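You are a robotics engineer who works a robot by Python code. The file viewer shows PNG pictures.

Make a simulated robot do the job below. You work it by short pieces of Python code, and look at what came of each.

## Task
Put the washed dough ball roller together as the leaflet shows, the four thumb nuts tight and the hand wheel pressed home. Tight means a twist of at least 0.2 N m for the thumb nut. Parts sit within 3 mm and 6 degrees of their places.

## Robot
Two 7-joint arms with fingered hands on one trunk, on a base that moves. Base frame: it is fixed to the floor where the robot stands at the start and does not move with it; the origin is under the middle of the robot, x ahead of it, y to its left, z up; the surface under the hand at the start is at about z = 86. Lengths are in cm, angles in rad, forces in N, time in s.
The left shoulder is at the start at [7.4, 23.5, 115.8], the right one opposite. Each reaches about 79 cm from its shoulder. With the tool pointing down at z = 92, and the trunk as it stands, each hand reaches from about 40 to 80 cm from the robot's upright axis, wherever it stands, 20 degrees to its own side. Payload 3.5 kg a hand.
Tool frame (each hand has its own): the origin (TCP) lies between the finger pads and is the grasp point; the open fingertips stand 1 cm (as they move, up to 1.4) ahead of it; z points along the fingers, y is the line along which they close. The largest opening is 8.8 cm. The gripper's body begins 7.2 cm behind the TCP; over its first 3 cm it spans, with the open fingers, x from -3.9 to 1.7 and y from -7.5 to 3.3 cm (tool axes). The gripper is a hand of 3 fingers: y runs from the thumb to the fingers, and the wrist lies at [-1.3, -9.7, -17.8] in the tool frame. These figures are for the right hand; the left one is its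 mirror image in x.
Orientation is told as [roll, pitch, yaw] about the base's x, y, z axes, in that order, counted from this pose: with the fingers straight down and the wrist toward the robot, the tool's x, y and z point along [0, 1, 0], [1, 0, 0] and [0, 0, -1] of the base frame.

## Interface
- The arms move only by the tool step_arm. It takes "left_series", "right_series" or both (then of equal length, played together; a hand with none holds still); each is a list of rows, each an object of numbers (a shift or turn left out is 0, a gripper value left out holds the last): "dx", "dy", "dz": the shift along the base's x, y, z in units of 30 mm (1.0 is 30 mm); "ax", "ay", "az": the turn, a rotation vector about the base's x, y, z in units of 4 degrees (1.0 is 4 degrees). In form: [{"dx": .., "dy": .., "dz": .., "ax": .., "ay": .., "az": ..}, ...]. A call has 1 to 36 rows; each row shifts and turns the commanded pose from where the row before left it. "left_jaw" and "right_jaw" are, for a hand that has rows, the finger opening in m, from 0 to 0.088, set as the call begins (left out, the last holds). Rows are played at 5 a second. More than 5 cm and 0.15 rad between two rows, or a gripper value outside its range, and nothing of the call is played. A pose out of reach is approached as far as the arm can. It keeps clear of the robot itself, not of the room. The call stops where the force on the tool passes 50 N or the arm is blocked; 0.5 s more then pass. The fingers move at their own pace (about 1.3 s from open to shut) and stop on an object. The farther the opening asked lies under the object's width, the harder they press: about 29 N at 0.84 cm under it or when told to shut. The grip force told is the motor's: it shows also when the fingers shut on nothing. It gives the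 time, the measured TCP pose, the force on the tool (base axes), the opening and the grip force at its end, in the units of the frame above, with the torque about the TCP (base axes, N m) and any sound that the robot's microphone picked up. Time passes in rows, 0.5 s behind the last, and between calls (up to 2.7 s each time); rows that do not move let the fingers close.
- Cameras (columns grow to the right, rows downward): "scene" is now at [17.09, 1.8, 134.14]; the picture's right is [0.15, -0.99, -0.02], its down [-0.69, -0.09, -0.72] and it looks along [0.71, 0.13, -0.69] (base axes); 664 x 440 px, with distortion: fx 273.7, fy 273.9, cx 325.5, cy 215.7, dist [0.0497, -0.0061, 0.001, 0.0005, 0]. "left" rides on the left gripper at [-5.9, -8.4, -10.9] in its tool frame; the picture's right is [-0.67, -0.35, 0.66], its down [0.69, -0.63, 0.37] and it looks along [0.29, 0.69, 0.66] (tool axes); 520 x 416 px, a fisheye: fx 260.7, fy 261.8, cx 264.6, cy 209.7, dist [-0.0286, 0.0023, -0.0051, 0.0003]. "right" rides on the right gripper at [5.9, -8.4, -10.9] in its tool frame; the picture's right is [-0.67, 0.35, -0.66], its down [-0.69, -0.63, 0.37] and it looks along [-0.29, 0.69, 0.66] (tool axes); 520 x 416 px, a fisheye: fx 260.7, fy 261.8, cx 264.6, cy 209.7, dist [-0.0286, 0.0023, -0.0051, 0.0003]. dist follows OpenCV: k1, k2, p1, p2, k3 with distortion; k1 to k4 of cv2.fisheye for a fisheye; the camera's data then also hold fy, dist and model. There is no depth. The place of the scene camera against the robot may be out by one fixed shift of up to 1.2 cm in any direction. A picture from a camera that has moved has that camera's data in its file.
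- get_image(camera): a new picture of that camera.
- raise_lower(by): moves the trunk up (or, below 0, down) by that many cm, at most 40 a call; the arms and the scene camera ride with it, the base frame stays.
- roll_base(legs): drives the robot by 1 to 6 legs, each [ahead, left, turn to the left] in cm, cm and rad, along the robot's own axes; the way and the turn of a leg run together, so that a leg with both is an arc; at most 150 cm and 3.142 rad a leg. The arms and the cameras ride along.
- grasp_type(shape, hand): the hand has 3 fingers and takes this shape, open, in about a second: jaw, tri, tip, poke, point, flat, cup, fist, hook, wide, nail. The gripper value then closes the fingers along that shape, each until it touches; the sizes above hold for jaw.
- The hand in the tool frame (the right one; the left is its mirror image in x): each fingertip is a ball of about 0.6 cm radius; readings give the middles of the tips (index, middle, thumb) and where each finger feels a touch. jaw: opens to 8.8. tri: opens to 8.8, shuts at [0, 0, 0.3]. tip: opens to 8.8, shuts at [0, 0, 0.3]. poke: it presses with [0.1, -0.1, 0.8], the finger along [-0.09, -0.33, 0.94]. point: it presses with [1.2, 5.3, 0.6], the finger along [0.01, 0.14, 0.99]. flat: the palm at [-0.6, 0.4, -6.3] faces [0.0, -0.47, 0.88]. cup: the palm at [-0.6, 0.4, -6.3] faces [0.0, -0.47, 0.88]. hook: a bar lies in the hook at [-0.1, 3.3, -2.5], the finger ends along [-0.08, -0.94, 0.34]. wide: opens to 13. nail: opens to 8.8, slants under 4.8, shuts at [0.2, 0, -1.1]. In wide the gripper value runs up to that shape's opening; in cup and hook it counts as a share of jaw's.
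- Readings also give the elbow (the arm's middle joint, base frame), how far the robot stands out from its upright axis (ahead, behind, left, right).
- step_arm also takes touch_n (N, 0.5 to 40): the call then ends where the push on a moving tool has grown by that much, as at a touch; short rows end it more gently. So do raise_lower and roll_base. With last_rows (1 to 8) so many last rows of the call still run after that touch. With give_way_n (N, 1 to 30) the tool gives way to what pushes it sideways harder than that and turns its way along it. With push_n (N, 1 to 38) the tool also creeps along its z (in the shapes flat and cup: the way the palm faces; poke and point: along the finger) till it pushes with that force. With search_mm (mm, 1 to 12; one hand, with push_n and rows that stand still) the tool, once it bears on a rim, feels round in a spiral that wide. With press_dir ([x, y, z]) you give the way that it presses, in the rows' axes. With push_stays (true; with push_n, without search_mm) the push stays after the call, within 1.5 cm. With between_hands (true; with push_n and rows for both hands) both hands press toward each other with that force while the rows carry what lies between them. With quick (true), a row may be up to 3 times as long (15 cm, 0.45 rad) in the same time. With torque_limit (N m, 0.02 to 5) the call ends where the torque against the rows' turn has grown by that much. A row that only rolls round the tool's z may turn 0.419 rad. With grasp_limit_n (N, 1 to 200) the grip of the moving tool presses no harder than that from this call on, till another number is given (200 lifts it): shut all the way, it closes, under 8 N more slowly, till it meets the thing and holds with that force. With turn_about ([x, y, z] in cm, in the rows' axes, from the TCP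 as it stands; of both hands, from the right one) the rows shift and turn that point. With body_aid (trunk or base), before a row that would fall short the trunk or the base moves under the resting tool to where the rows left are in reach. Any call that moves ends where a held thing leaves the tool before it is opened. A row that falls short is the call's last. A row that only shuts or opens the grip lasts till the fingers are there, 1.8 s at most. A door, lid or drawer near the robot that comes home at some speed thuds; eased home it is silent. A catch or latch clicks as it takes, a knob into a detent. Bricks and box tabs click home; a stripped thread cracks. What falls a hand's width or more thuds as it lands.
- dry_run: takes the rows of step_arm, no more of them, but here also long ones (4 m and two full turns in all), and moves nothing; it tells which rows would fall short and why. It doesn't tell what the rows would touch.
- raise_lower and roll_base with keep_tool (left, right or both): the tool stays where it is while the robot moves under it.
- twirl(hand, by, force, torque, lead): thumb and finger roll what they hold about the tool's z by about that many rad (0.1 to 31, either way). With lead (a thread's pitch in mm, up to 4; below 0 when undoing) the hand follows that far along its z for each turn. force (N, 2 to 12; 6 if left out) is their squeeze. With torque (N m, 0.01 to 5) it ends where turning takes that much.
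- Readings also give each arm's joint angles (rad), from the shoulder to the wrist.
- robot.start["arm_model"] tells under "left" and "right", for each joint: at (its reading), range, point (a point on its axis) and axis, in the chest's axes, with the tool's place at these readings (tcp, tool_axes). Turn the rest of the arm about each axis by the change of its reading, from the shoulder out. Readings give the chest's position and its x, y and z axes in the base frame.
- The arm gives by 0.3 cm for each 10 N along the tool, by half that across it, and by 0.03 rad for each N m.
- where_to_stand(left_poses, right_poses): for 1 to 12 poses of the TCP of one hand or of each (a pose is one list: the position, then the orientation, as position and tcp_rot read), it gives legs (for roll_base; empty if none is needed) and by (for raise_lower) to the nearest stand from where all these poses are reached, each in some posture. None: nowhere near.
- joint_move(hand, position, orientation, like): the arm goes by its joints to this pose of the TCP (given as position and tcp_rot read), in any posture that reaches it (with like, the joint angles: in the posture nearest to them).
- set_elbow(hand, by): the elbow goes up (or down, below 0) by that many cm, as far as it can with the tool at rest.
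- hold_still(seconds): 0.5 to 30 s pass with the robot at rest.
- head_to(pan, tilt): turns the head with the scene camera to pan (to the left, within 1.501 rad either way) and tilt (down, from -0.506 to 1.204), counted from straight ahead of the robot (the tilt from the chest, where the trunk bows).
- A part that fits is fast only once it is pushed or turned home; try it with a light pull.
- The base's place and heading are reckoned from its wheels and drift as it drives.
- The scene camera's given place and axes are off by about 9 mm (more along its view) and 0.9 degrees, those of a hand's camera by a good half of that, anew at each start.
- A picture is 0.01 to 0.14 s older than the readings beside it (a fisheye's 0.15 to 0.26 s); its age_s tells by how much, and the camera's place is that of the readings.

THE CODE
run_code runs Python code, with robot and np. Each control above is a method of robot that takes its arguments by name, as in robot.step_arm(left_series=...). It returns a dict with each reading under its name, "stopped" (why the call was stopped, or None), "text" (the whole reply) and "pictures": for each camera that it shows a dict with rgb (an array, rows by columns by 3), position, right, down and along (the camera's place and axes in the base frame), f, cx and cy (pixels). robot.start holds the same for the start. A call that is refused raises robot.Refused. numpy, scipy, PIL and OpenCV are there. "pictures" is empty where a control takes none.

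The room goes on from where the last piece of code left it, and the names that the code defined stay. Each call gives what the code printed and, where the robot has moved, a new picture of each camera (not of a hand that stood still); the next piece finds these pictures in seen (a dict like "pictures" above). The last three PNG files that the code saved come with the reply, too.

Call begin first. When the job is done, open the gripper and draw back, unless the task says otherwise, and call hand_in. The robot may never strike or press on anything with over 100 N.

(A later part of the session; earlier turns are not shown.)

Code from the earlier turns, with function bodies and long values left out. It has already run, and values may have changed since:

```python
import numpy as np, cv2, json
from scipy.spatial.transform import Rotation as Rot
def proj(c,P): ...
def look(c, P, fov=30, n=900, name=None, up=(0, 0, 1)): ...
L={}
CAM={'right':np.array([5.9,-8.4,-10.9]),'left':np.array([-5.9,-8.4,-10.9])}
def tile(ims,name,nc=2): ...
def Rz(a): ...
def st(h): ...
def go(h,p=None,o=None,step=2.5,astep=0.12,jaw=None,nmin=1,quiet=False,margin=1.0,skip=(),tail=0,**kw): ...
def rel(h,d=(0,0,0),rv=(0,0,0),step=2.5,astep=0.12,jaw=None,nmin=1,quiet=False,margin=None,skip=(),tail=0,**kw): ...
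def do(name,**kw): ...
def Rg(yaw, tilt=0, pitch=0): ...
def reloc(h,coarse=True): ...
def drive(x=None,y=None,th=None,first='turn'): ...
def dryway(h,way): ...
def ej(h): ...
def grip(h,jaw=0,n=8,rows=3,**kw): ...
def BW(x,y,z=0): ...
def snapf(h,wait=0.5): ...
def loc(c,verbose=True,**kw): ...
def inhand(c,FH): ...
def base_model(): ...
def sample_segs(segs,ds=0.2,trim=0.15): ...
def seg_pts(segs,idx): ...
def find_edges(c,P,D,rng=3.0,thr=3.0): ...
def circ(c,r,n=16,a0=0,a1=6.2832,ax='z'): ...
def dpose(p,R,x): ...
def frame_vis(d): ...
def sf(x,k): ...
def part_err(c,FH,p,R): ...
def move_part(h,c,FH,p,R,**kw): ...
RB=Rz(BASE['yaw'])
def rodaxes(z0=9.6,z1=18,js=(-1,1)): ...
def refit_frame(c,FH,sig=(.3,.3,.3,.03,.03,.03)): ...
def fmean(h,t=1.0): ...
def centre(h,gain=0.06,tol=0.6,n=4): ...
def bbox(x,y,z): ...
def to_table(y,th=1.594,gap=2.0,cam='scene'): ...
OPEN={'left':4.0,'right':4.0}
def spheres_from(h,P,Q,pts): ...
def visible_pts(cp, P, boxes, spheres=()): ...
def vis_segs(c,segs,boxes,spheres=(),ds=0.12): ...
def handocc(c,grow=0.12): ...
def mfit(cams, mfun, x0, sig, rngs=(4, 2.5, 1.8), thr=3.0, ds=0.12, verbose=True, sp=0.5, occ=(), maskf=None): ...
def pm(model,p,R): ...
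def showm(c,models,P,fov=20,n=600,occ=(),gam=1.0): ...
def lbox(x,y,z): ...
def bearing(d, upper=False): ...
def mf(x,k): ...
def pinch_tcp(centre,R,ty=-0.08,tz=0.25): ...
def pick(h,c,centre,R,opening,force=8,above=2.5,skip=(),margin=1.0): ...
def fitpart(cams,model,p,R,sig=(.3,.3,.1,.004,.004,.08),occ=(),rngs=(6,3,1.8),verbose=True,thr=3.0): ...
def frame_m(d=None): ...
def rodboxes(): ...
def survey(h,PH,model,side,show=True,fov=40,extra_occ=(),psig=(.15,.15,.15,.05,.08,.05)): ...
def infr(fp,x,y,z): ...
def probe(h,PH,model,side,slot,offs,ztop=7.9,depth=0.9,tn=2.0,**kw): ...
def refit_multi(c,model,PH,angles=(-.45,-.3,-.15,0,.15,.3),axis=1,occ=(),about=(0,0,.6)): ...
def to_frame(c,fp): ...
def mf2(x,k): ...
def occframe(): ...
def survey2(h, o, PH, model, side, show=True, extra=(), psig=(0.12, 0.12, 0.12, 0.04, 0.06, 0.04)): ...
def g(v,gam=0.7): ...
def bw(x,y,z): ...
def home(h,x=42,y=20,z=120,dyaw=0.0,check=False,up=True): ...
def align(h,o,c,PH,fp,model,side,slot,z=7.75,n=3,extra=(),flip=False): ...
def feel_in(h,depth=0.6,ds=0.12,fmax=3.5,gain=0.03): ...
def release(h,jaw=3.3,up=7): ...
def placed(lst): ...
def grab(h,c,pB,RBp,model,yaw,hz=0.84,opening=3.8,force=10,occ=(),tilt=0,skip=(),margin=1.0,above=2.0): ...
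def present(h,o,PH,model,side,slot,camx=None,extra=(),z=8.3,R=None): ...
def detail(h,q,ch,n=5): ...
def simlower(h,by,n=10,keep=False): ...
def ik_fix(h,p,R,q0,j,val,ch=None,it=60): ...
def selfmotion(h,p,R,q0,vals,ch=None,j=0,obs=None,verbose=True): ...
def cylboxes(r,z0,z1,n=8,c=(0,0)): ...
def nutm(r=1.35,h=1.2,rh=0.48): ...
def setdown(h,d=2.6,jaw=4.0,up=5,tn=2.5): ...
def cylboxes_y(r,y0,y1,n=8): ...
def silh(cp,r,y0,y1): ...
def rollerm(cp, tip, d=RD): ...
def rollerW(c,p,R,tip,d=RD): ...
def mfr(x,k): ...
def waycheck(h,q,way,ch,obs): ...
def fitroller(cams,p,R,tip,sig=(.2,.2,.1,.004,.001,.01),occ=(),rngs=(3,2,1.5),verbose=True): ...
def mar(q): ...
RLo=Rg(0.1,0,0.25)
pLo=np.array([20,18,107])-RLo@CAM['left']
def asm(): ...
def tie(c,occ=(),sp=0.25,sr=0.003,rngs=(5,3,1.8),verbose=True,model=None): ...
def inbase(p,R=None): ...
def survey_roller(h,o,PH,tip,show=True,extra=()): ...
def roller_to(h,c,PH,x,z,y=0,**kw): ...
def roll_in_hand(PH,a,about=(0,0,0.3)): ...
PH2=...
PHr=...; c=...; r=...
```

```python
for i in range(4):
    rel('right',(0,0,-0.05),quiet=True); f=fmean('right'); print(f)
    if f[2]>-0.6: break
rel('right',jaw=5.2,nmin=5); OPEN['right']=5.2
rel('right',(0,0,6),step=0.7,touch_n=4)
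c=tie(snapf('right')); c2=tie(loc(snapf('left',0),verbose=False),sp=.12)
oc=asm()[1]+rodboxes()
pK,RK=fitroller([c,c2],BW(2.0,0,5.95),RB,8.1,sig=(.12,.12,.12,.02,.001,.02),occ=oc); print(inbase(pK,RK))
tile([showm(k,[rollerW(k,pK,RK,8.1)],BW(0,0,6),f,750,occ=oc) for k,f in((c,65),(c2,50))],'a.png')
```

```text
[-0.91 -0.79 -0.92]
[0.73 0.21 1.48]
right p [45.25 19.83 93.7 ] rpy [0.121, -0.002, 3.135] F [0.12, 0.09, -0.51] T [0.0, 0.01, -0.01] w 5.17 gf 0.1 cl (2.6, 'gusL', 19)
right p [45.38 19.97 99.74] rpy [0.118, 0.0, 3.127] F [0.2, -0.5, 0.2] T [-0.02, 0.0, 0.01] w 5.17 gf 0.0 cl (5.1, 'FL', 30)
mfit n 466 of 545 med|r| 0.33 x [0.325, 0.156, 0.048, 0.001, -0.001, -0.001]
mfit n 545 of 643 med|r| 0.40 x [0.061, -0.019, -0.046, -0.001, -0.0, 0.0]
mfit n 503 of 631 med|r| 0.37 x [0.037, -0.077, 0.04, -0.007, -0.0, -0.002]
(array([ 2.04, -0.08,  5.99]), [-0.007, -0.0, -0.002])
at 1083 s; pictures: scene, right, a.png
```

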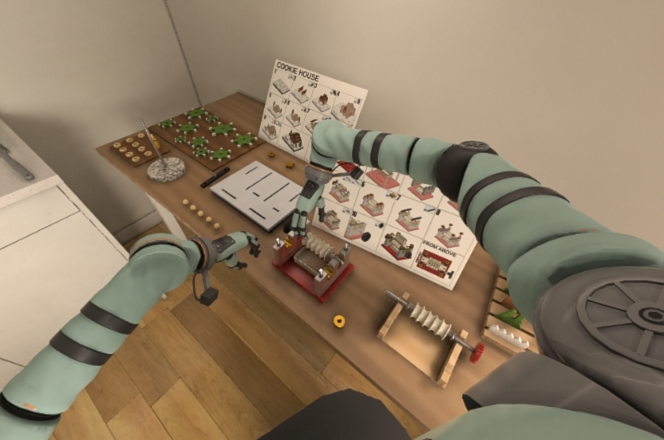

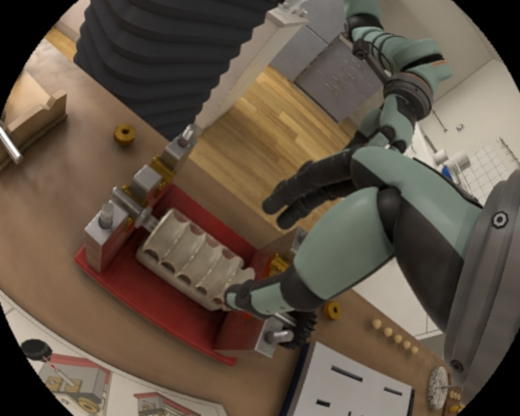

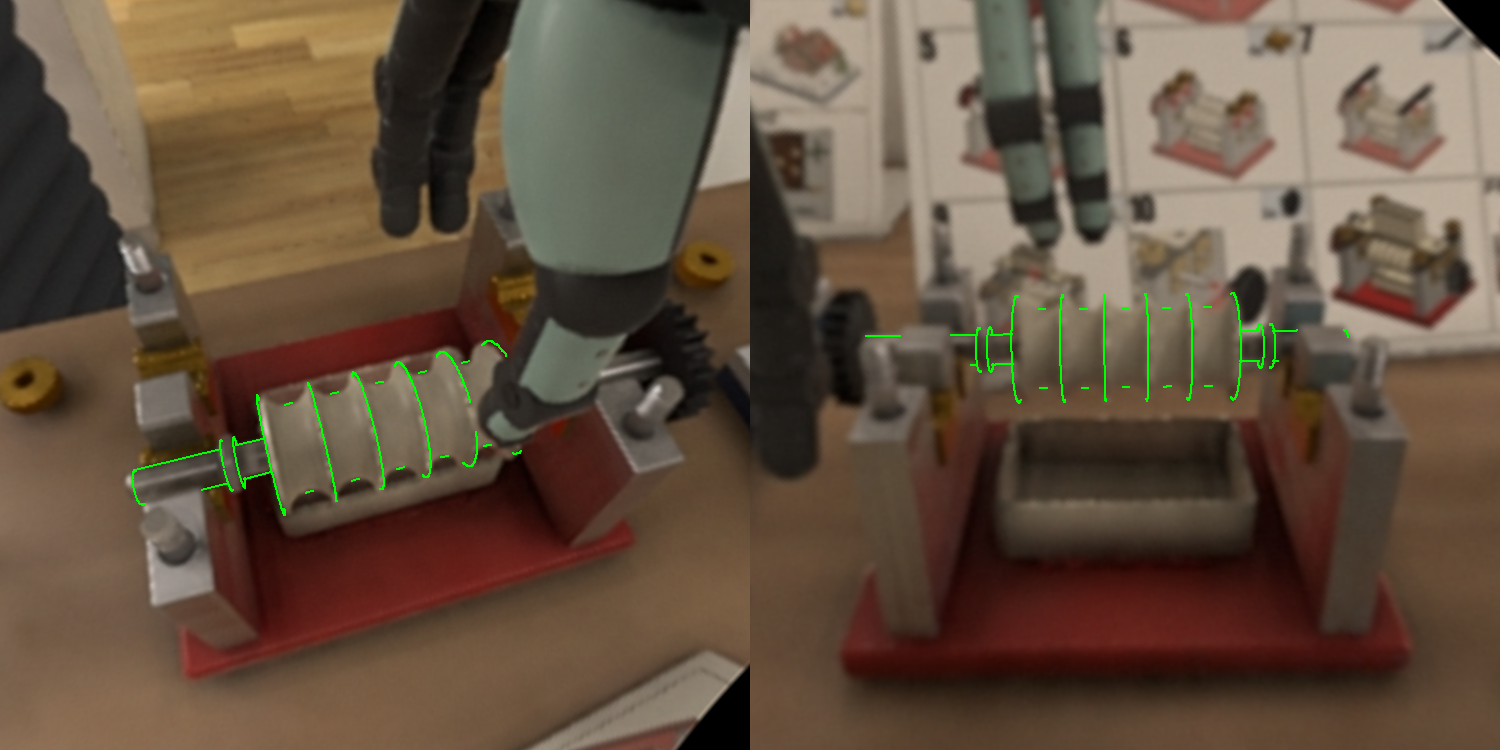

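```python
BLK=(pK,RK)
go('left',pLo+[-6,3,12],RLo,quiet=True); home('left',x=45,z=118)
go('right',(44,17,107),Rg(2.6),quiet=True); home('right',x=45,z=112,dyaw=0.2)
drive(0,-8,0.3,first='move'); do('head_to',pan=-0.1,tilt=0.8); reloc('right')
go('right',(48.1,-12.5,101),Rg(0.027),quiet=True); go('right',(48.1,-12.5,94.5),Rg(0.027),step=1.5); ej('right')
c=loc(snapf('right'))
pR,RR=fitroller([c],np.array([48.14,-12.27,89.4]),Rz(np.pi+0.027),11.0,sig=(.2,.2,.03,.002,.001,.004)); print(pR,Rot.from_matrix(RR@Rz(np.pi)).as_rotvec())
showm(c,[rollerW(c,pR,RR,11.0)],pR,70,900).save('a.png')
```

```text
left p [  4.6   33.29 117.94] rpy [0.002, -0.004, 1.207] F [-0.5, 0.0, 0.3] T [-0.01, 0.0, 0.03] w 1.97 gf 0.1 cl (39.0, 'NL', 29)
   q [1.021, 1.112, -0.71, 2.169, 1.613, -1.936, 1.756] elbow [-27.7   21.57 127.79]
right p [ 42.15  18.57 111.88] rpy [-0.005, 0.002, 1.401] F [0.4, 0.2, 0.4] T [-0.03, 0.0, -0.02] w 5.19 gf 0.1 cl (15.3, 'FL', 29)
   q [1.255, 1.29, -1.253, 2.169, 1.342, -1.29, 1.492] elbow [ 59.39 -13.53 134.13]
base [ 0.21 -8.19  0.31] gap 12.5 None
reloc right n 262 rms 0.09 [-0.44 -0.85 -0.05] [-0.06  0.   -0.62]
W [-0.399, 0.6308, -0.0269] base [-0.18 -8.62  0.3 ]
right p [ 47.96 -12.37  94.47] rpy [-0.003, 0.0, 0.03] F [0.4, 0.7, -0.3] T [0.0, -0.01, 0.0] w 5.19 gf 0.1 cl (2.3, 'rollers', 29)
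   q [1.026, 0.88, -1.45, 1.927, 0.944, -1.588, 2.239] elbow [ 36.69 -40.65 122.63]
locate n 117 rms 0.12 dp [-0.02  0.12 -0.03] dr(deg) [ 0.05 -0.02  0.04]
mfit n 208 of 258 med|r| 0.49 x [0.034, 0.102, 0.001, -0.0, -0.0, -0.0]
[ 48.11 -12.37  89.4 ] [0.   0.   0.03]
at 1102 s; pictures: scene, right, left, a.png
```

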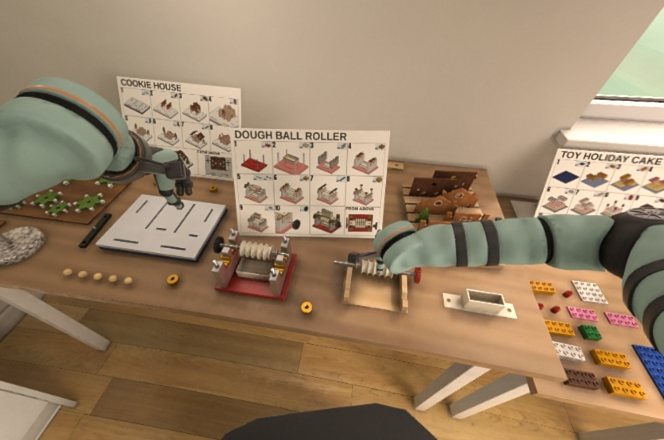

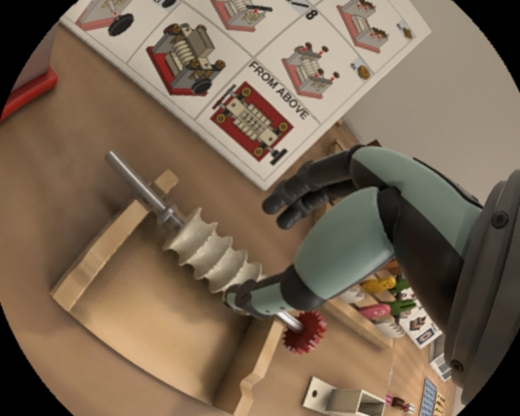

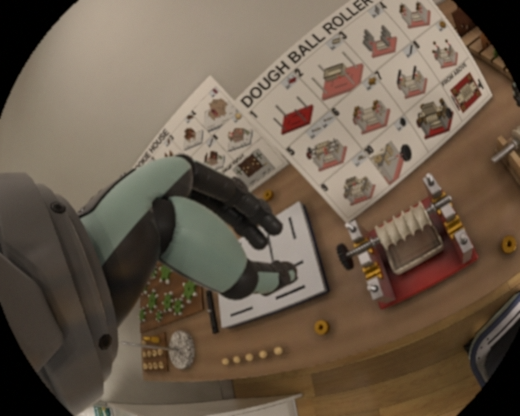

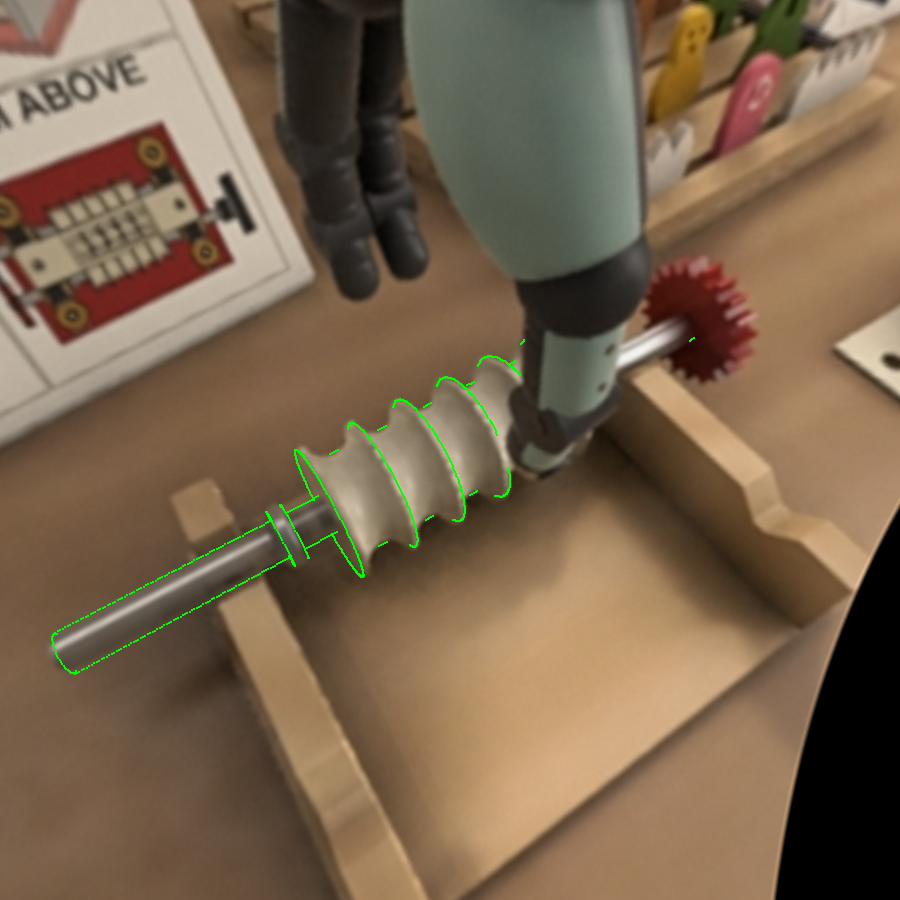

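```python
pR=np.array([48.11,-12.33,89.4]); RR=Rz(np.pi+0.027)
cen=pR+RR@[0,0.15,0]
pre,post=pick('right',c,cen+[0,0,-0.12],Rg(0.027),5.0,force=20,above=4.0,skip=('rollers',))
pk,Rk=fitroller([post],pR,RR,11.0,sig=(.15,.15,.03,.002,.001,.006))
PHr=(post['R'].T@(pk-post['tcp']),post['R'].T@Rk); print(PHr[0])
rel('right',(0,0,2.0),step=0.25)
print(fmean('right',3),L['right_ft_torque'])
c=snapf('right'); pk,Rk=fitroller([c],*inhand(c,PHr),11.0,sig=(.05,.05,.05,.04,.001,.02)); print(Rot.from_matrix(Rk@Rz(np.pi)).as_rotvec())
showm(c,[rollerW(c,pk,Rk,11.0)],pk,90,900).save('a.png')
```

```text
right p [ 48.34 -12.75  89.68] rpy [-0.003, 0.0, 0.03] F [0.1, 0.0, -0.7] T [0.02, 0.03, -0.01] w 4.98 gf 0.0 cl (-2.3, 'rollers', 30)
right p [ 48.34 -12.72  89.71] rpy [-0.003, 0.0, 0.03] F [0.75, 0.04, 0.36] T [-0.02, 0.02, 0.01] w 3.02 gf 19.3 cl (-2.3, 'rollers', 30)
   tips [[0.67, 2.15, 0.39], [-0.82, 2.21, 0.32], [-0.03, -2.27, 0.21]] ['right_touch: [[0.66, 1.92, 0.36], [-0.82, 1.94, 0.4], [0.04, -2.0, 0.3]]']
mfit n 145 of 234 med|r| 0.56 x [-0.094, 0.102, -0.008, 0.0, 0.0, 0.0]
[ 0.3  -0.1   0.29]
right p [ 48.27 -12.58  91.53] rpy [-0.003, 0.0, 0.03] F [-0.2, -0.6, -2.4] T [0.03, 0.0, 0.02] w 2.99 gf 20.1 cl (-0.6, 'rollers', 29)
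[ 0.01  0.07 -2.67] [0.0, 0.02, 0.02]
mfit n 178 of 231 med|r| 0.48 x [-0.009, 0.064, -0.008, 0.004, 0.0, -0.025]
[-0.01  0.    0.  ]
at 1115 s; pictures: scene, right, a.png
```

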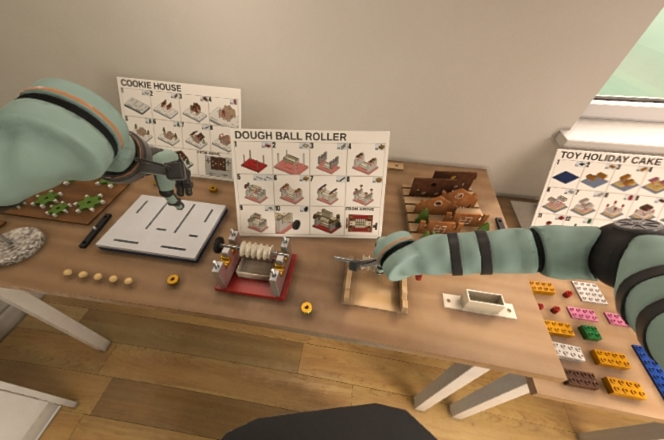

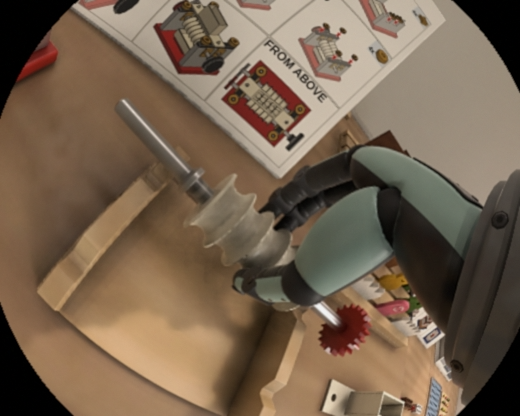

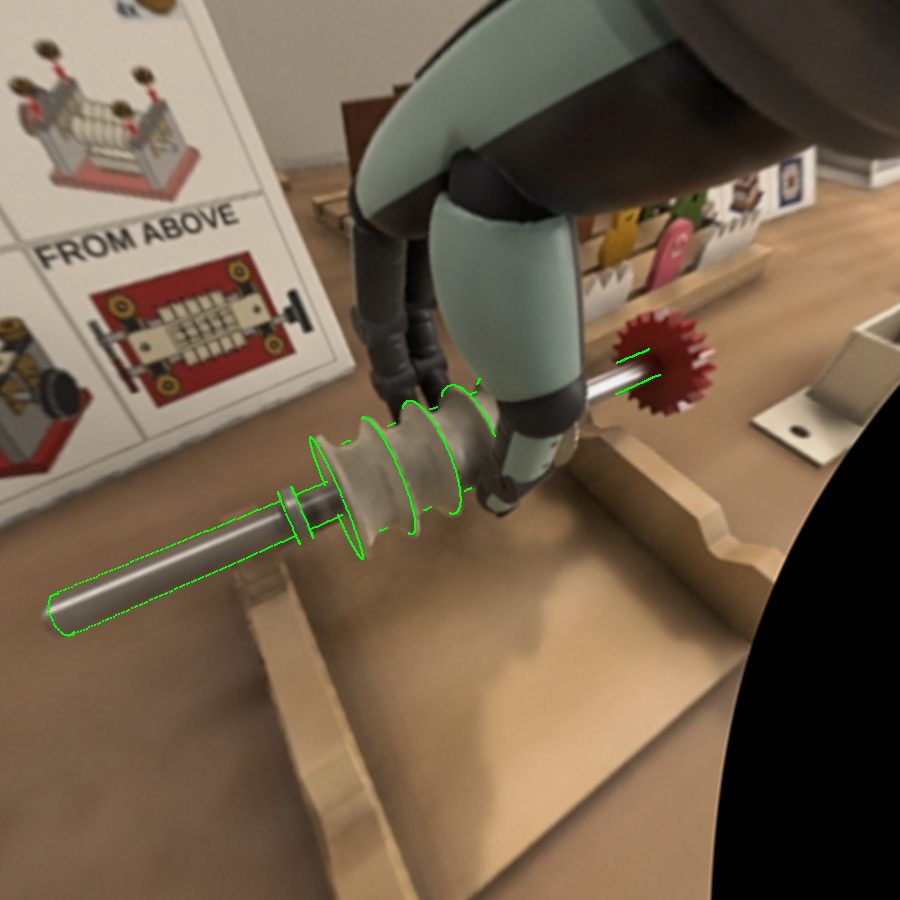

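```python
PHr=(c['R'].T@(pk-c['tcp']),c['R'].T@Rk)
rel('right',(0,0,13),step=1.2,quiet=True)
go('right',(48,-8,106),Rg(1.0),step=1.5,astep=0.08); ej('right')
drive(5.5,-16,1.2); do('head_to',pan=-0.5,tilt=0.8); reloc('scene'); st('right'); ej('right')
RPL=Rg(3.166,0,-0.85)
dryway('right',[((42,17,106),Rg(2.6,0,-0.3)),((41,18.3,103),RPL),(BW(-2,0.3,6.1),RPL)])
```

```text
right p [ 47.9   -8.05 105.96] rpy [0.004, -0.002, 0.994] F [0.1, 0.2, -2.2] T [0.03, 0.01, 0.02] w 2.97 gf 19.9 cl (13.9, 'rollers', 29)
   q [1.199, 1.087, -1.316, 1.969, 1.332, -0.941, 0.853] elbow [ 36.5  -44.18 129.93]
base [  5.52 -16.39   1.18] gap 6.1 None
reloc scene n 211 rms 0.10 [0.39 0.51 0.05] [-0.18 -0.01  0.43]
W [-0.086, 1.0529, -0.0194] base [  5.94 -15.89   1.19]
right p [ 34.89  22.66 105.93] rpy [0.002, 0.0, 1.893] F [0.0, 0.29, -2.7] T [0.02, 0.05, -0.04] w 2.95 gf 20.0 cl (9.1, 'NL', 29)
   q [1.199, 1.087, -1.316, 1.969, 1.33, -0.942, 0.855] elbow [ 56.23  -8.63 129.56]
10 ['every row is in reach']
   [ 42  17 106] (8.2, 'NL', 29) err 0.0 q [ 1.28  1.15 -1.36  1.78  2.1  -1.24 -0.24]
   [ 41.   18.3 103. ] (6.2, 'NL', 29) err 0.0 q [ 1.45  0.83 -1.6   1.74  1.89 -1.63 -0.24]
   [40.92 18.36 93.5 ] (3.8, 'NL', 22) err 0.0 q [ 1.27  0.71 -1.63  1.58  1.67 -1.5  -0.3 ]
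at 1126 s; pictures: scene, right, left
```

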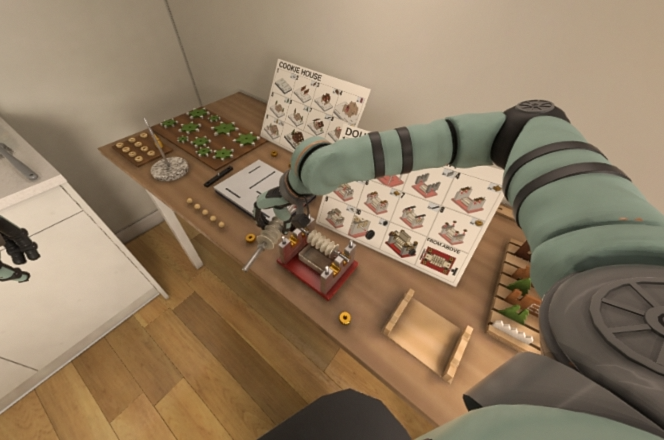

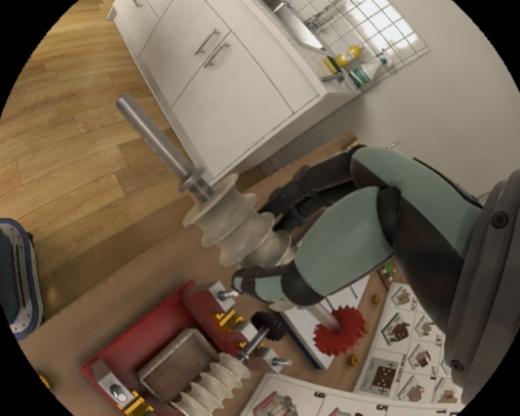

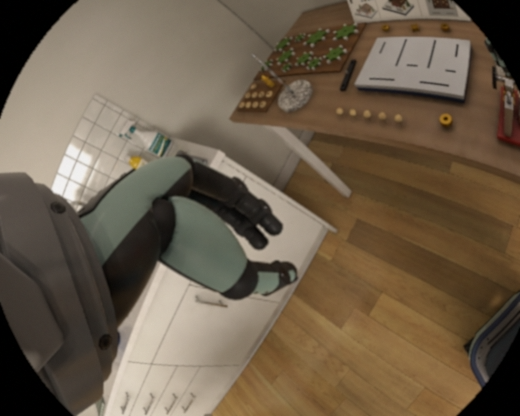

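```python
go('right',(42,17,106),Rg(2.6,0,-0.3),step=1.5,astep=0.08,quiet=True); go('right',(41,18.3,101),RPL,step=1.5,astep=0.08); ej('right')
pLo=np.array([20,27,103])-RLo@CAM['left']
go('left',pLo+[-4,3,8],RLo,jaw=2,quiet=True); go('left',pLo,RLo,step=1.5)
def blkocc(): return pm(rollerm(np.array([0,0,20.]),8.1),*BLK)[1]
c,PHr=survey_roller('right','left',PHr,11.0,extra=blkocc())
```

```text
right p [ 40.81  18.54 100.91] rpy [-0.001, 0.851, -3.115] F [-0.1, -0.6, -2.7] T [0.02, 0.02, -0.03] w 3.0 gf 20.1 cl (5.5, 'NL', 29)
   q [1.388, 0.82, -1.581, 1.726, 1.827, -1.623, -0.251] elbow [ 51.39  -0.65 130.43]
left p [30.1  34.24 94.57] rpy [-0.002, -0.253, 0.103] F [0.3, -0.5, 0.4] T [-0.01, 0.05, 0.02] w 1.97 gf 0.0 cl (8.9, 'fL', 29)
roller in base [-2.19 -0.07 13.46] axis [0.029, 1.0, 0.005] F [-0.08, -0.03, -2.34]
at 1137 s; pictures: scene, right, left, a.png
```

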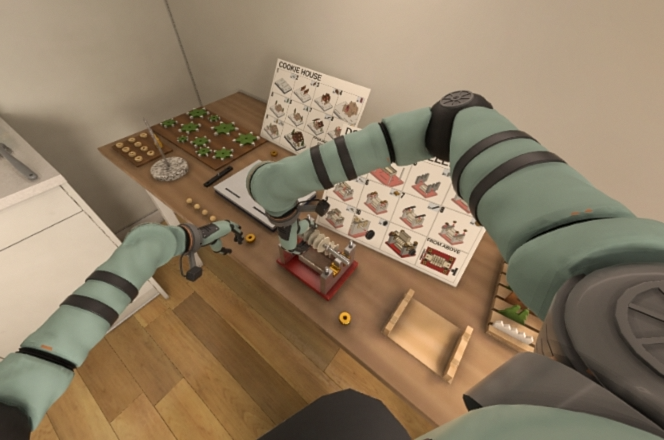

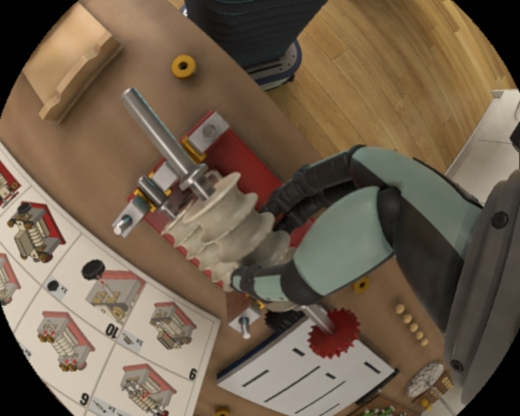

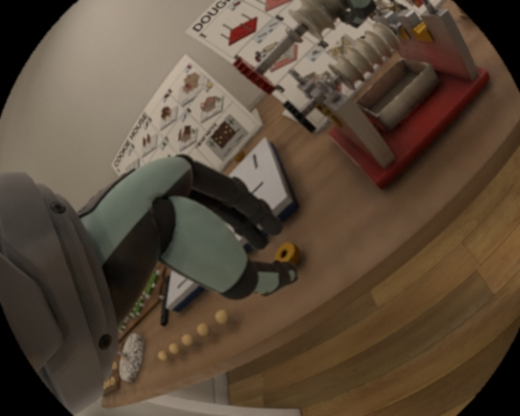

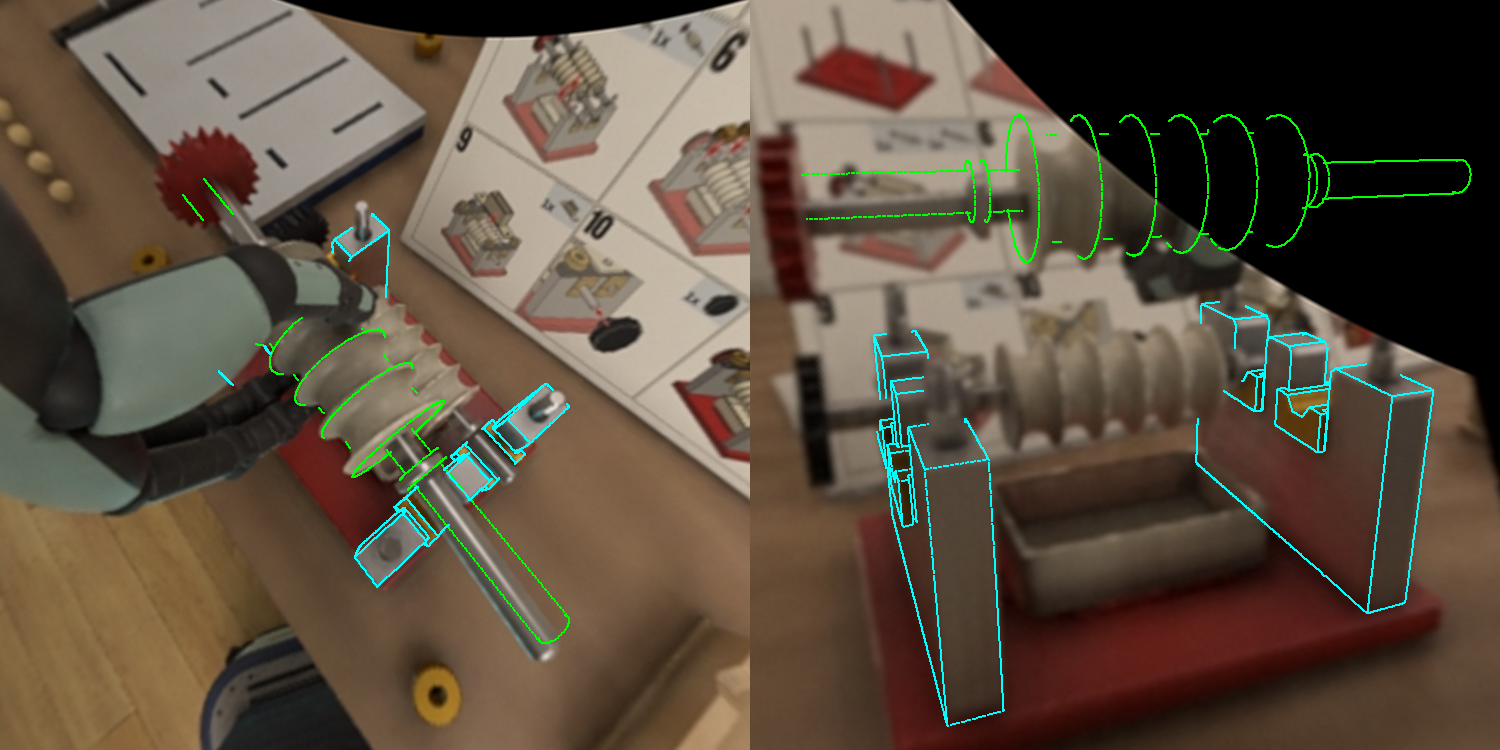

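```python
RLo2=Rg(-0.25,0,0.35); pLo=np.array([19,26,104])-RLo2@CAM['left']; print(pLo)
go('left',pLo,RLo2,step=1.5)
c=snapf('right'); c2=loc(snapf('left',0),verbose=False)
p,R=inhand(c,PHr); ex=blkocc()
c=tie(c,rollerW(c,p,R,11)[1]+ex); c2=tie(c2,rollerW(c2,p,R,11)[1]+ex,sp=0.12)
oc=asm()[1]+rodboxes()
def score(cams,mk,occ):
    s=[]
    for k in cams:
        sg,bx=mk(k); ii=vis_segs(k,sg,bx+list(occ),handocc(k),0.2); P,D=seg_pts(sg,ii); uv,n,ok,gm=find_edges(k,P,D,1.8)
        s.append(np.mean(ok*np.minimum(gm,12)*np.exp(-((uv-proj(k,P))**2).sum(1)/0.5)))
    return np.round(s,2)
p,R=inhand(c,PHr); best=None
for a in(-0.05,0,0.05):
    for b in(-0.05,0,0.05):
        R2=Rot.from_rotvec([a,0,b]).as_matrix()@R
        p3,R3=fitroller([c,c2],p,R2,11.0,sig=(.15,.15,.15,.03,.001,.03),occ=oc,rngs=(4,2),verbose=False)
        s=score([c,c2],lambda k:rollerW(k,p3,R3,11.0),oc); print(a,b,s,inbase(p3),np.round(RB.T@R3[:,1],3).tolist())
        if best is None or s.sum()>best[0]: best=(s.sum(),p3,R3)
_,p3,R3=best
tile([showm(k,[rollerW(k,p3,R3,11.0),asm()],BW(0,0,9),f,750,occ=oc) for k,f in((c,95),(c2,60))],'a.png')
```

```text
[31.73 28.84 96.64]
left p [31.36 29.15 96.54] rpy [0.005, -0.351, -0.253] F [-1.1, -0.9, -0.4] T [0.01, 0.01, -0.02] w 1.97 gf 0.1 cl (4.5, 'fL', 29)
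mfit n 319 of 361 med|r| 0.50 x [0.373, 0.174, -0.003, -0.001, -0.001, 0.001]
mfit n 513 of 568 med|r| 0.46 x [0.0, 0.005, -0.011, -0.002, -0.001, -0.001]
-0.05 -0.05 [5.9 2.5] [-2.08 -0.08 13.29] [0.084, 0.993, -0.08]
-0.05 0 [5.51 2.51] [-2.09 -0.08 13.29] [0.079, 0.993, -0.083]
-0.05 0.05 [2.67 2.84] [-2.14 -0.04 13.29] [0.021, 0.998, -0.052]
0 -0.05 [5.09 2.98] [-2.06 -0.01 13.31] [0.081, 0.996, -0.04]
0 0 [4.48 2.96] [-2.08 -0.   13.3 ] [0.072, 0.997, -0.037]
0 0.05 [2.74 3.18] [-2.13 -0.02 13.26] [0.024, 0.999, -0.031]
0.05 -0.05 [3.18 2.23] [-2.03 -0.01 13.49] [0.088, 0.996, 0.02]
0.05 0 [3.46 2.15] [-2.08 -0.04 13.55] [0.066, 0.997, 0.033]
0.05 0.05 [3.12 1.79] [-2.12 -0.05 13.47] [0.038, 0.999, 0.028]
at 1138 s; pictures: scene, left, a.png
```

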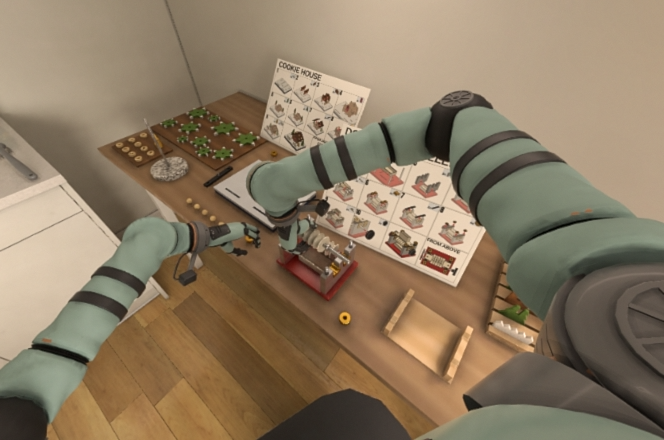

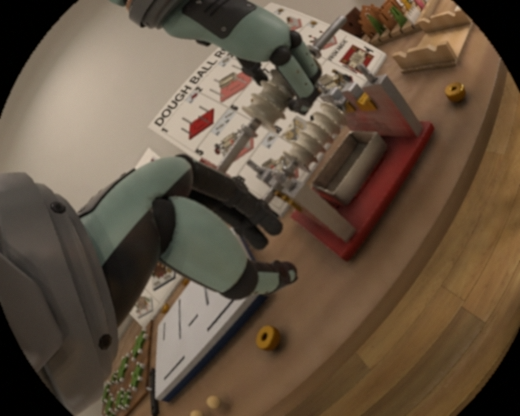

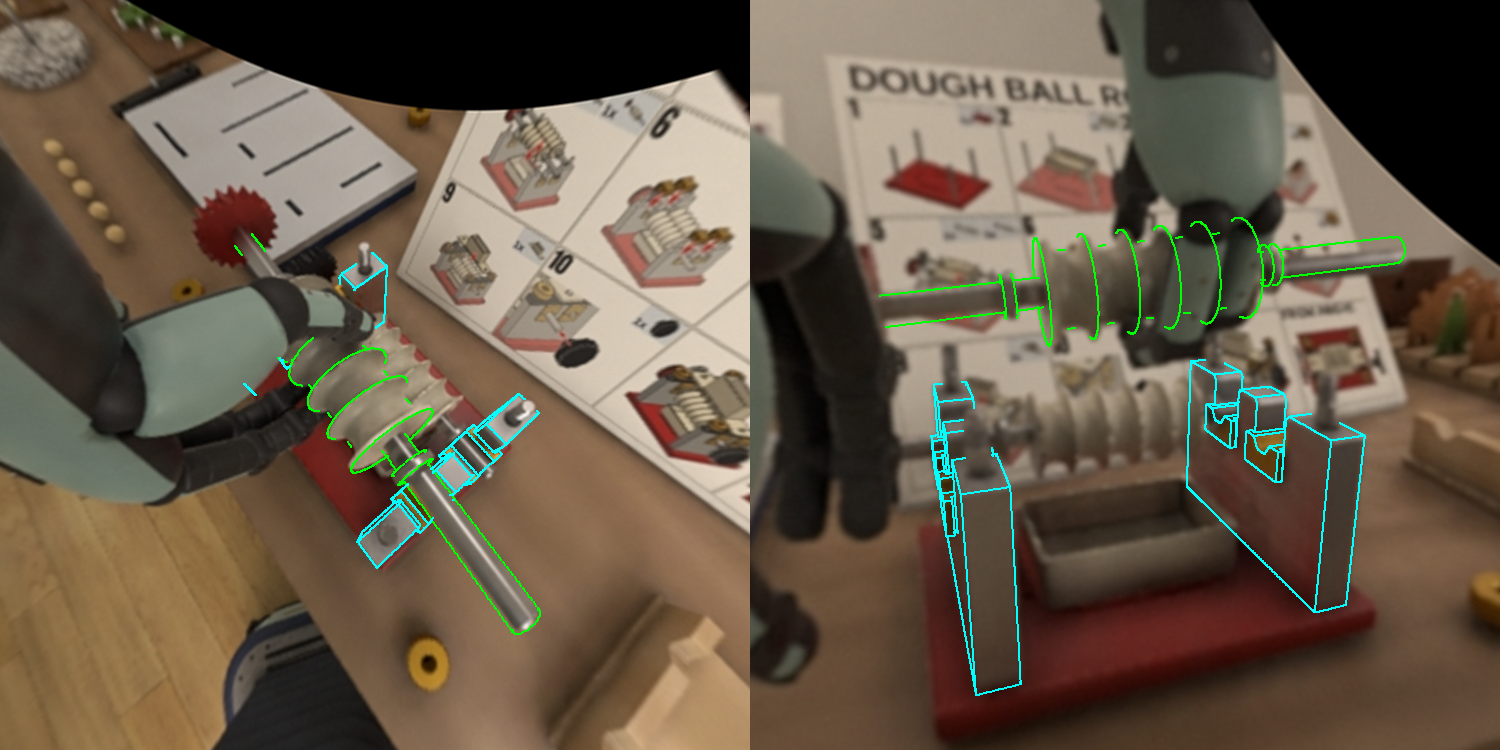

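```python
PHr=(c['R'].T@(p3-c['tcp']),c['R'].T@R3)
def survey_roller2(h,o,PH,tip,extra,ds=(-0.03,0,0.03)):
    c=snapf(h); c2=loc(snapf(o,0),verbose=False); p,R=inhand(c,PH)
    c=tie(c,rollerW(c,p,R,tip)[1]+extra,verbose=False); c2=tie(c2,rollerW(c2,p,R,tip)[1]+extra,sp=0.12,verbose=False)
    oc=asm()[1]+rodboxes(); best=None
    for a in ds:
        p3,R3=fitroller([c,c2],*inhand(c,roll_in_hand(PH,a)),tip,sig=(.12,.12,.12,.03,.001,.03),occ=oc,rngs=(3,2,1.5),verbose=False)
        s=score([c,c2],lambda k:rollerW(k,p3,R3,tip),oc); print('  ',a,s,inbase(p3),np.round(RB.T@R3[:,1],3).tolist())
        if best is None or s.sum()>best[0]: best=(s.sum(),p3,R3)
    _,p3,R3=best; print('F',L.get(h+'_mean force'))
    tile([showm(k,[rollerW(k,p3,R3,tip),asm()],BW(0,0,7),f,750,occ=oc) for k,f in((c,90),(c2,55))],'a.png')
    return c,(c['R'].T@(p3-c['tcp']),c['R'].T@R3)
roller_to('right',c,PHr,-2.1,10.2,step=0.5,astep=0.03,margin=0.8)
c,PHr=survey_roller2('right','left',PHr,11.0,ex)
```

```text
right p [40.85 18.52 97.87] rpy [-0.118, 0.853, -3.121] F [-0.3, 0.4, -2.9] T [0.02, 0.01, 0.01] w 3.0 gf 20.2 cl (4.9, 'fL', 29)
   -0.03 [4.4  3.13] [-2.01  0.07 10.19] [-0.023, 0.999, 0.031]
   0 [4.39 3.04] [-2.01  0.06 10.2 ] [-0.022, 0.999, 0.027]
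   0.03 [4.74 2.49] [-1.97 -0.01 10.27] [-0.009, 1.0, -0.003]
F [0.14, -0.11, -2.65]
at 1141 s; pictures: scene, right, a.png
```

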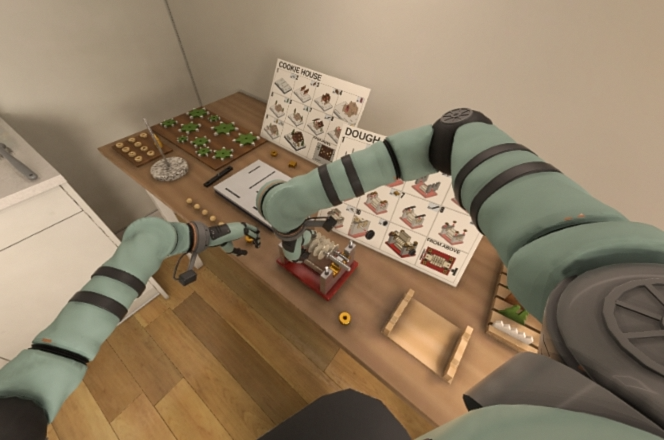

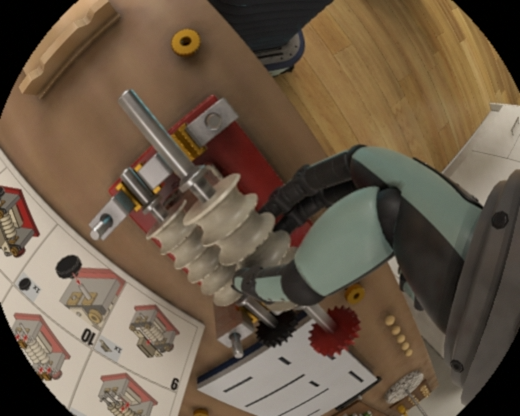

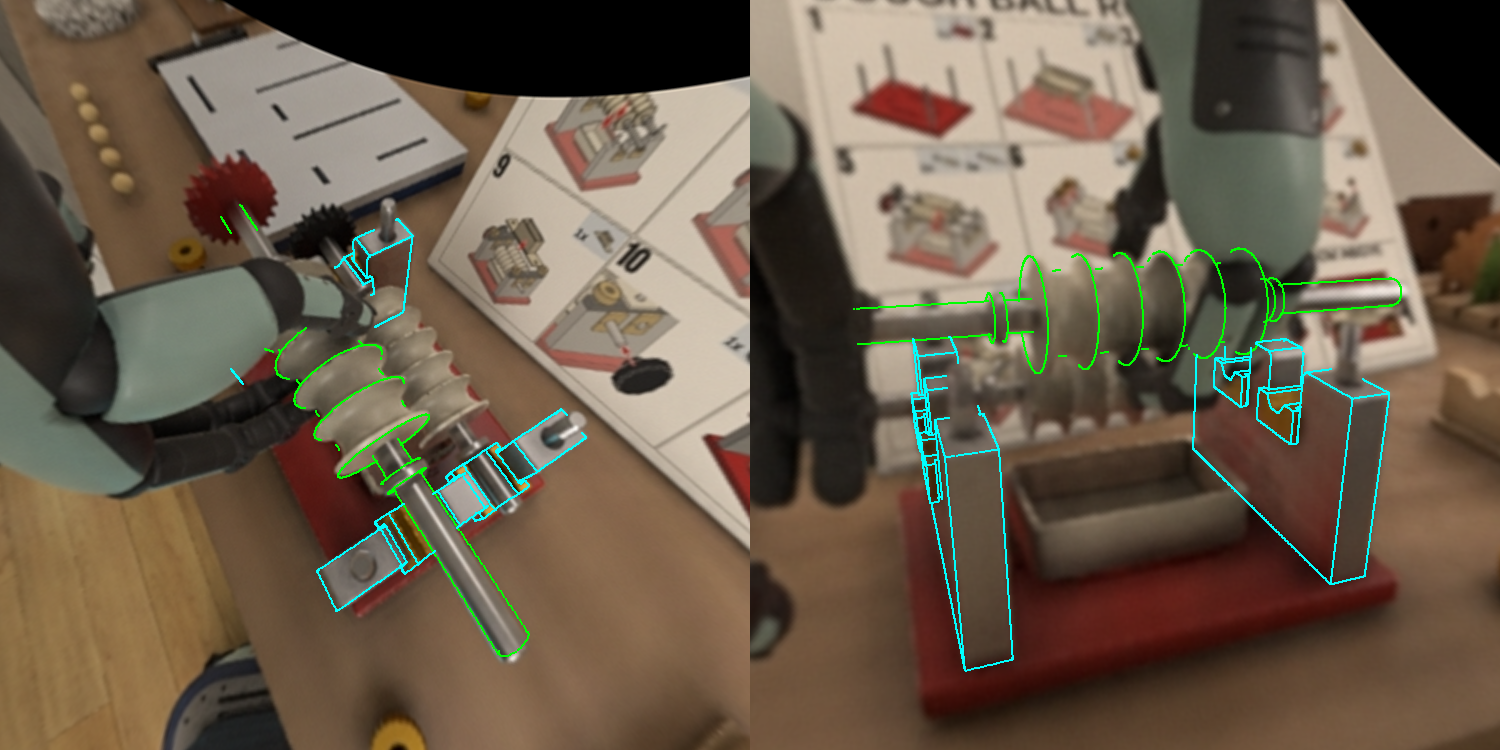

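```python
PHr=roll_in_hand(PHr,0.025)
r=roller_to('right',c,PHr,-2.1,7.4,step=0.15,astep=0.03,margin=0.8,touch_n=2.5)
c,PHr=survey_roller2('right','left',PHr,11.0,ex,ds=(-.02,.02))
look(c,BW(0,9,6.5),30,800,'b.png',up=(1,0,0));
```

```text
right p [40.61 18.52 95.09] rpy [-0.104, 0.853, -3.111] F [-0.9, 0.0, -3.3] T [-0.01, -0.02, -0.02] w 2.99 gf 20.0 cl (4.3, 'fR', 27)
   -0.02 [5.37 2.59] [-2.18 -0.    7.28] [-0.015, 1.0, 0.017]
   0.02 [5.28 2.6 ] [-2.18 -0.01  7.28] [-0.014, 1.0, 0.015]
F [-0.06, -0.05, -2.81]
at 1146 s; pictures: scene, right, a.png, b.png
```

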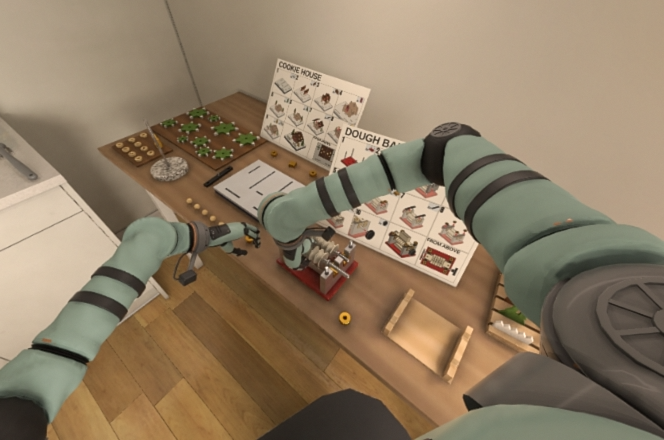

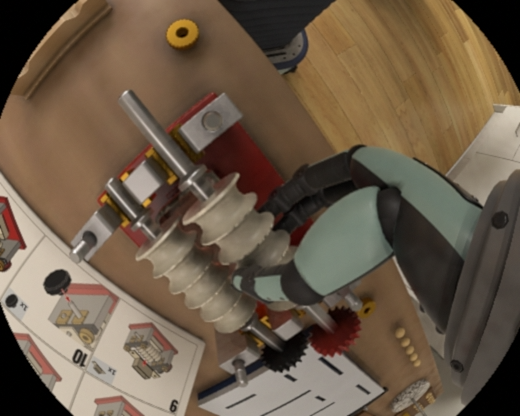

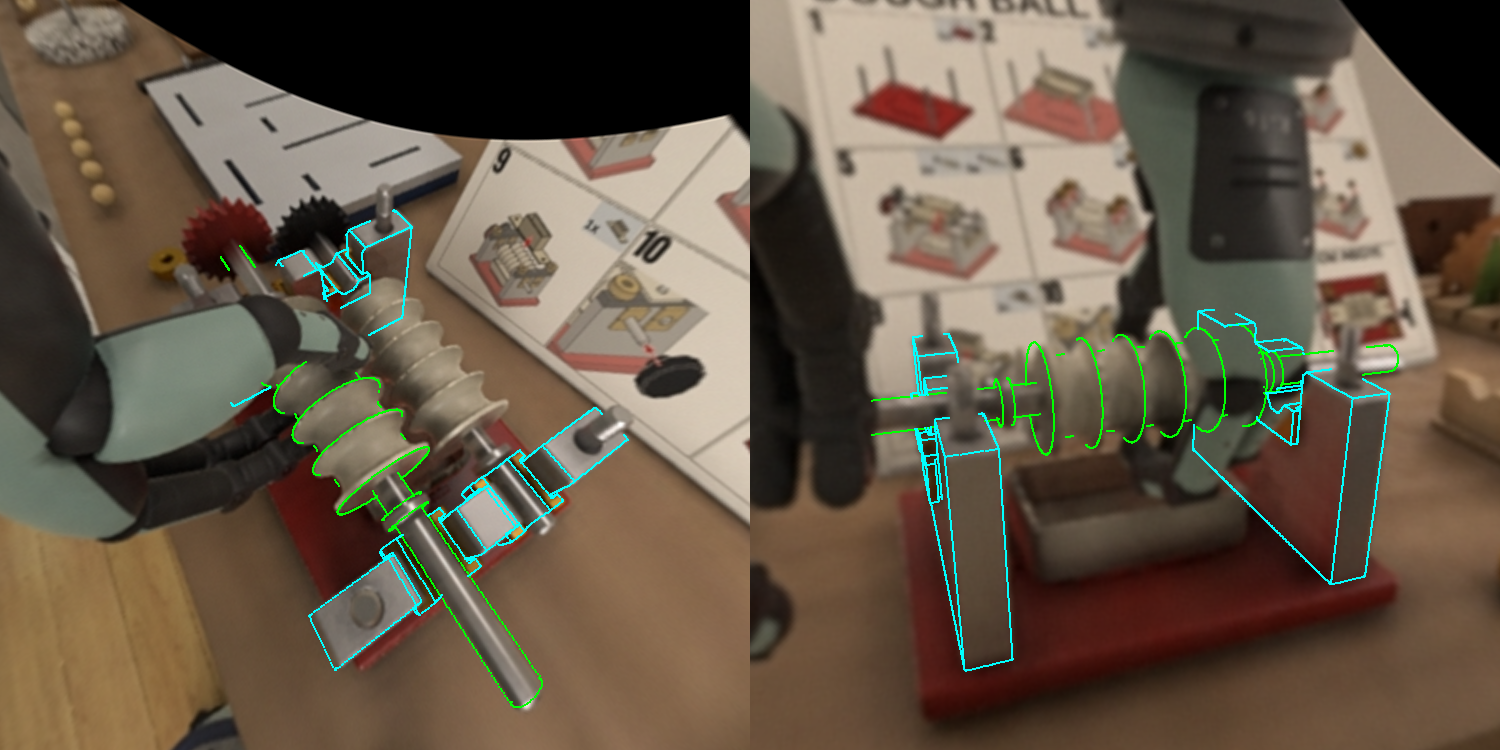

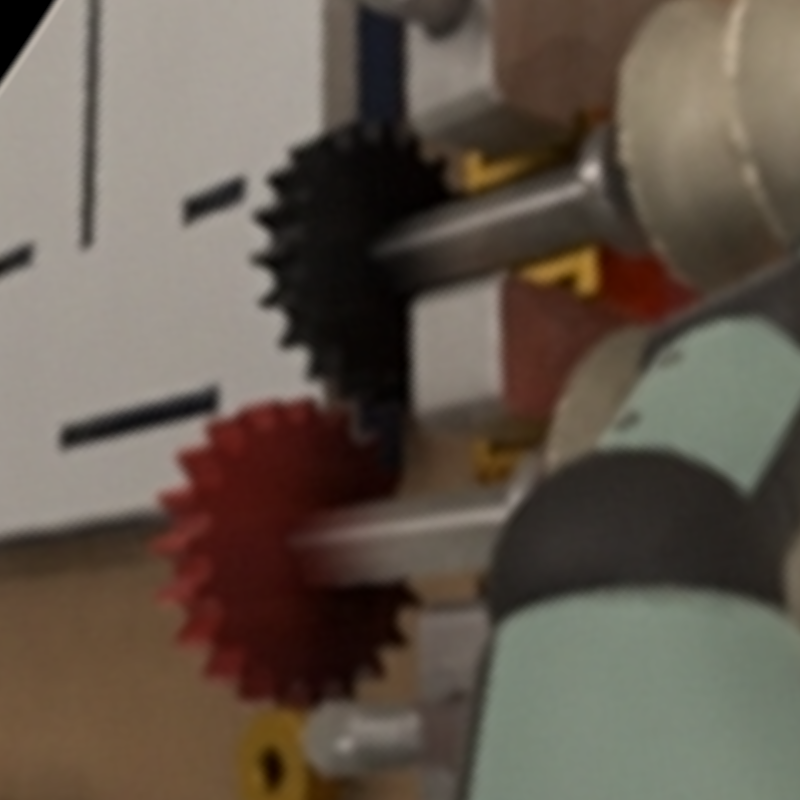

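```python
PHr=roll_in_hand(PHr,0.008)
roller_to('right',c,PHr,-2.08,7.1,step=0.15,margin=None,quiet=True)
r=rel('right',(0,0,-1.5),step=0.07,touch_n=2.5)
c,PHr=survey_roller2('right','left',PHr,11.0,ex,ds=(0,))
look(c,BW(0,9,6.5),30,800,'b.png',up=(1,0,0));
```

```text
>> stopped in row 19 (right hand): the force on the tool changed by as much as was asked; the commanded pose now lies on the row's line, as far along as the tool got
right p [40.88 18.49 93.81] rpy [-0.085, 0.852, -3.106] F [-0.4, 0.4, -1.8] T [-0.05, 0.0, -0.03] w 2.98 gf 20.8 cl (4.4, 'fR', 27)
   0 [4.67 1.79] [-1.78  0.01  6.11] [-0.013, 1.0, -0.017]
F [0.34, 0.5, -1.32]
at 1152 s; pictures: scene, right, a.png, b.png
```

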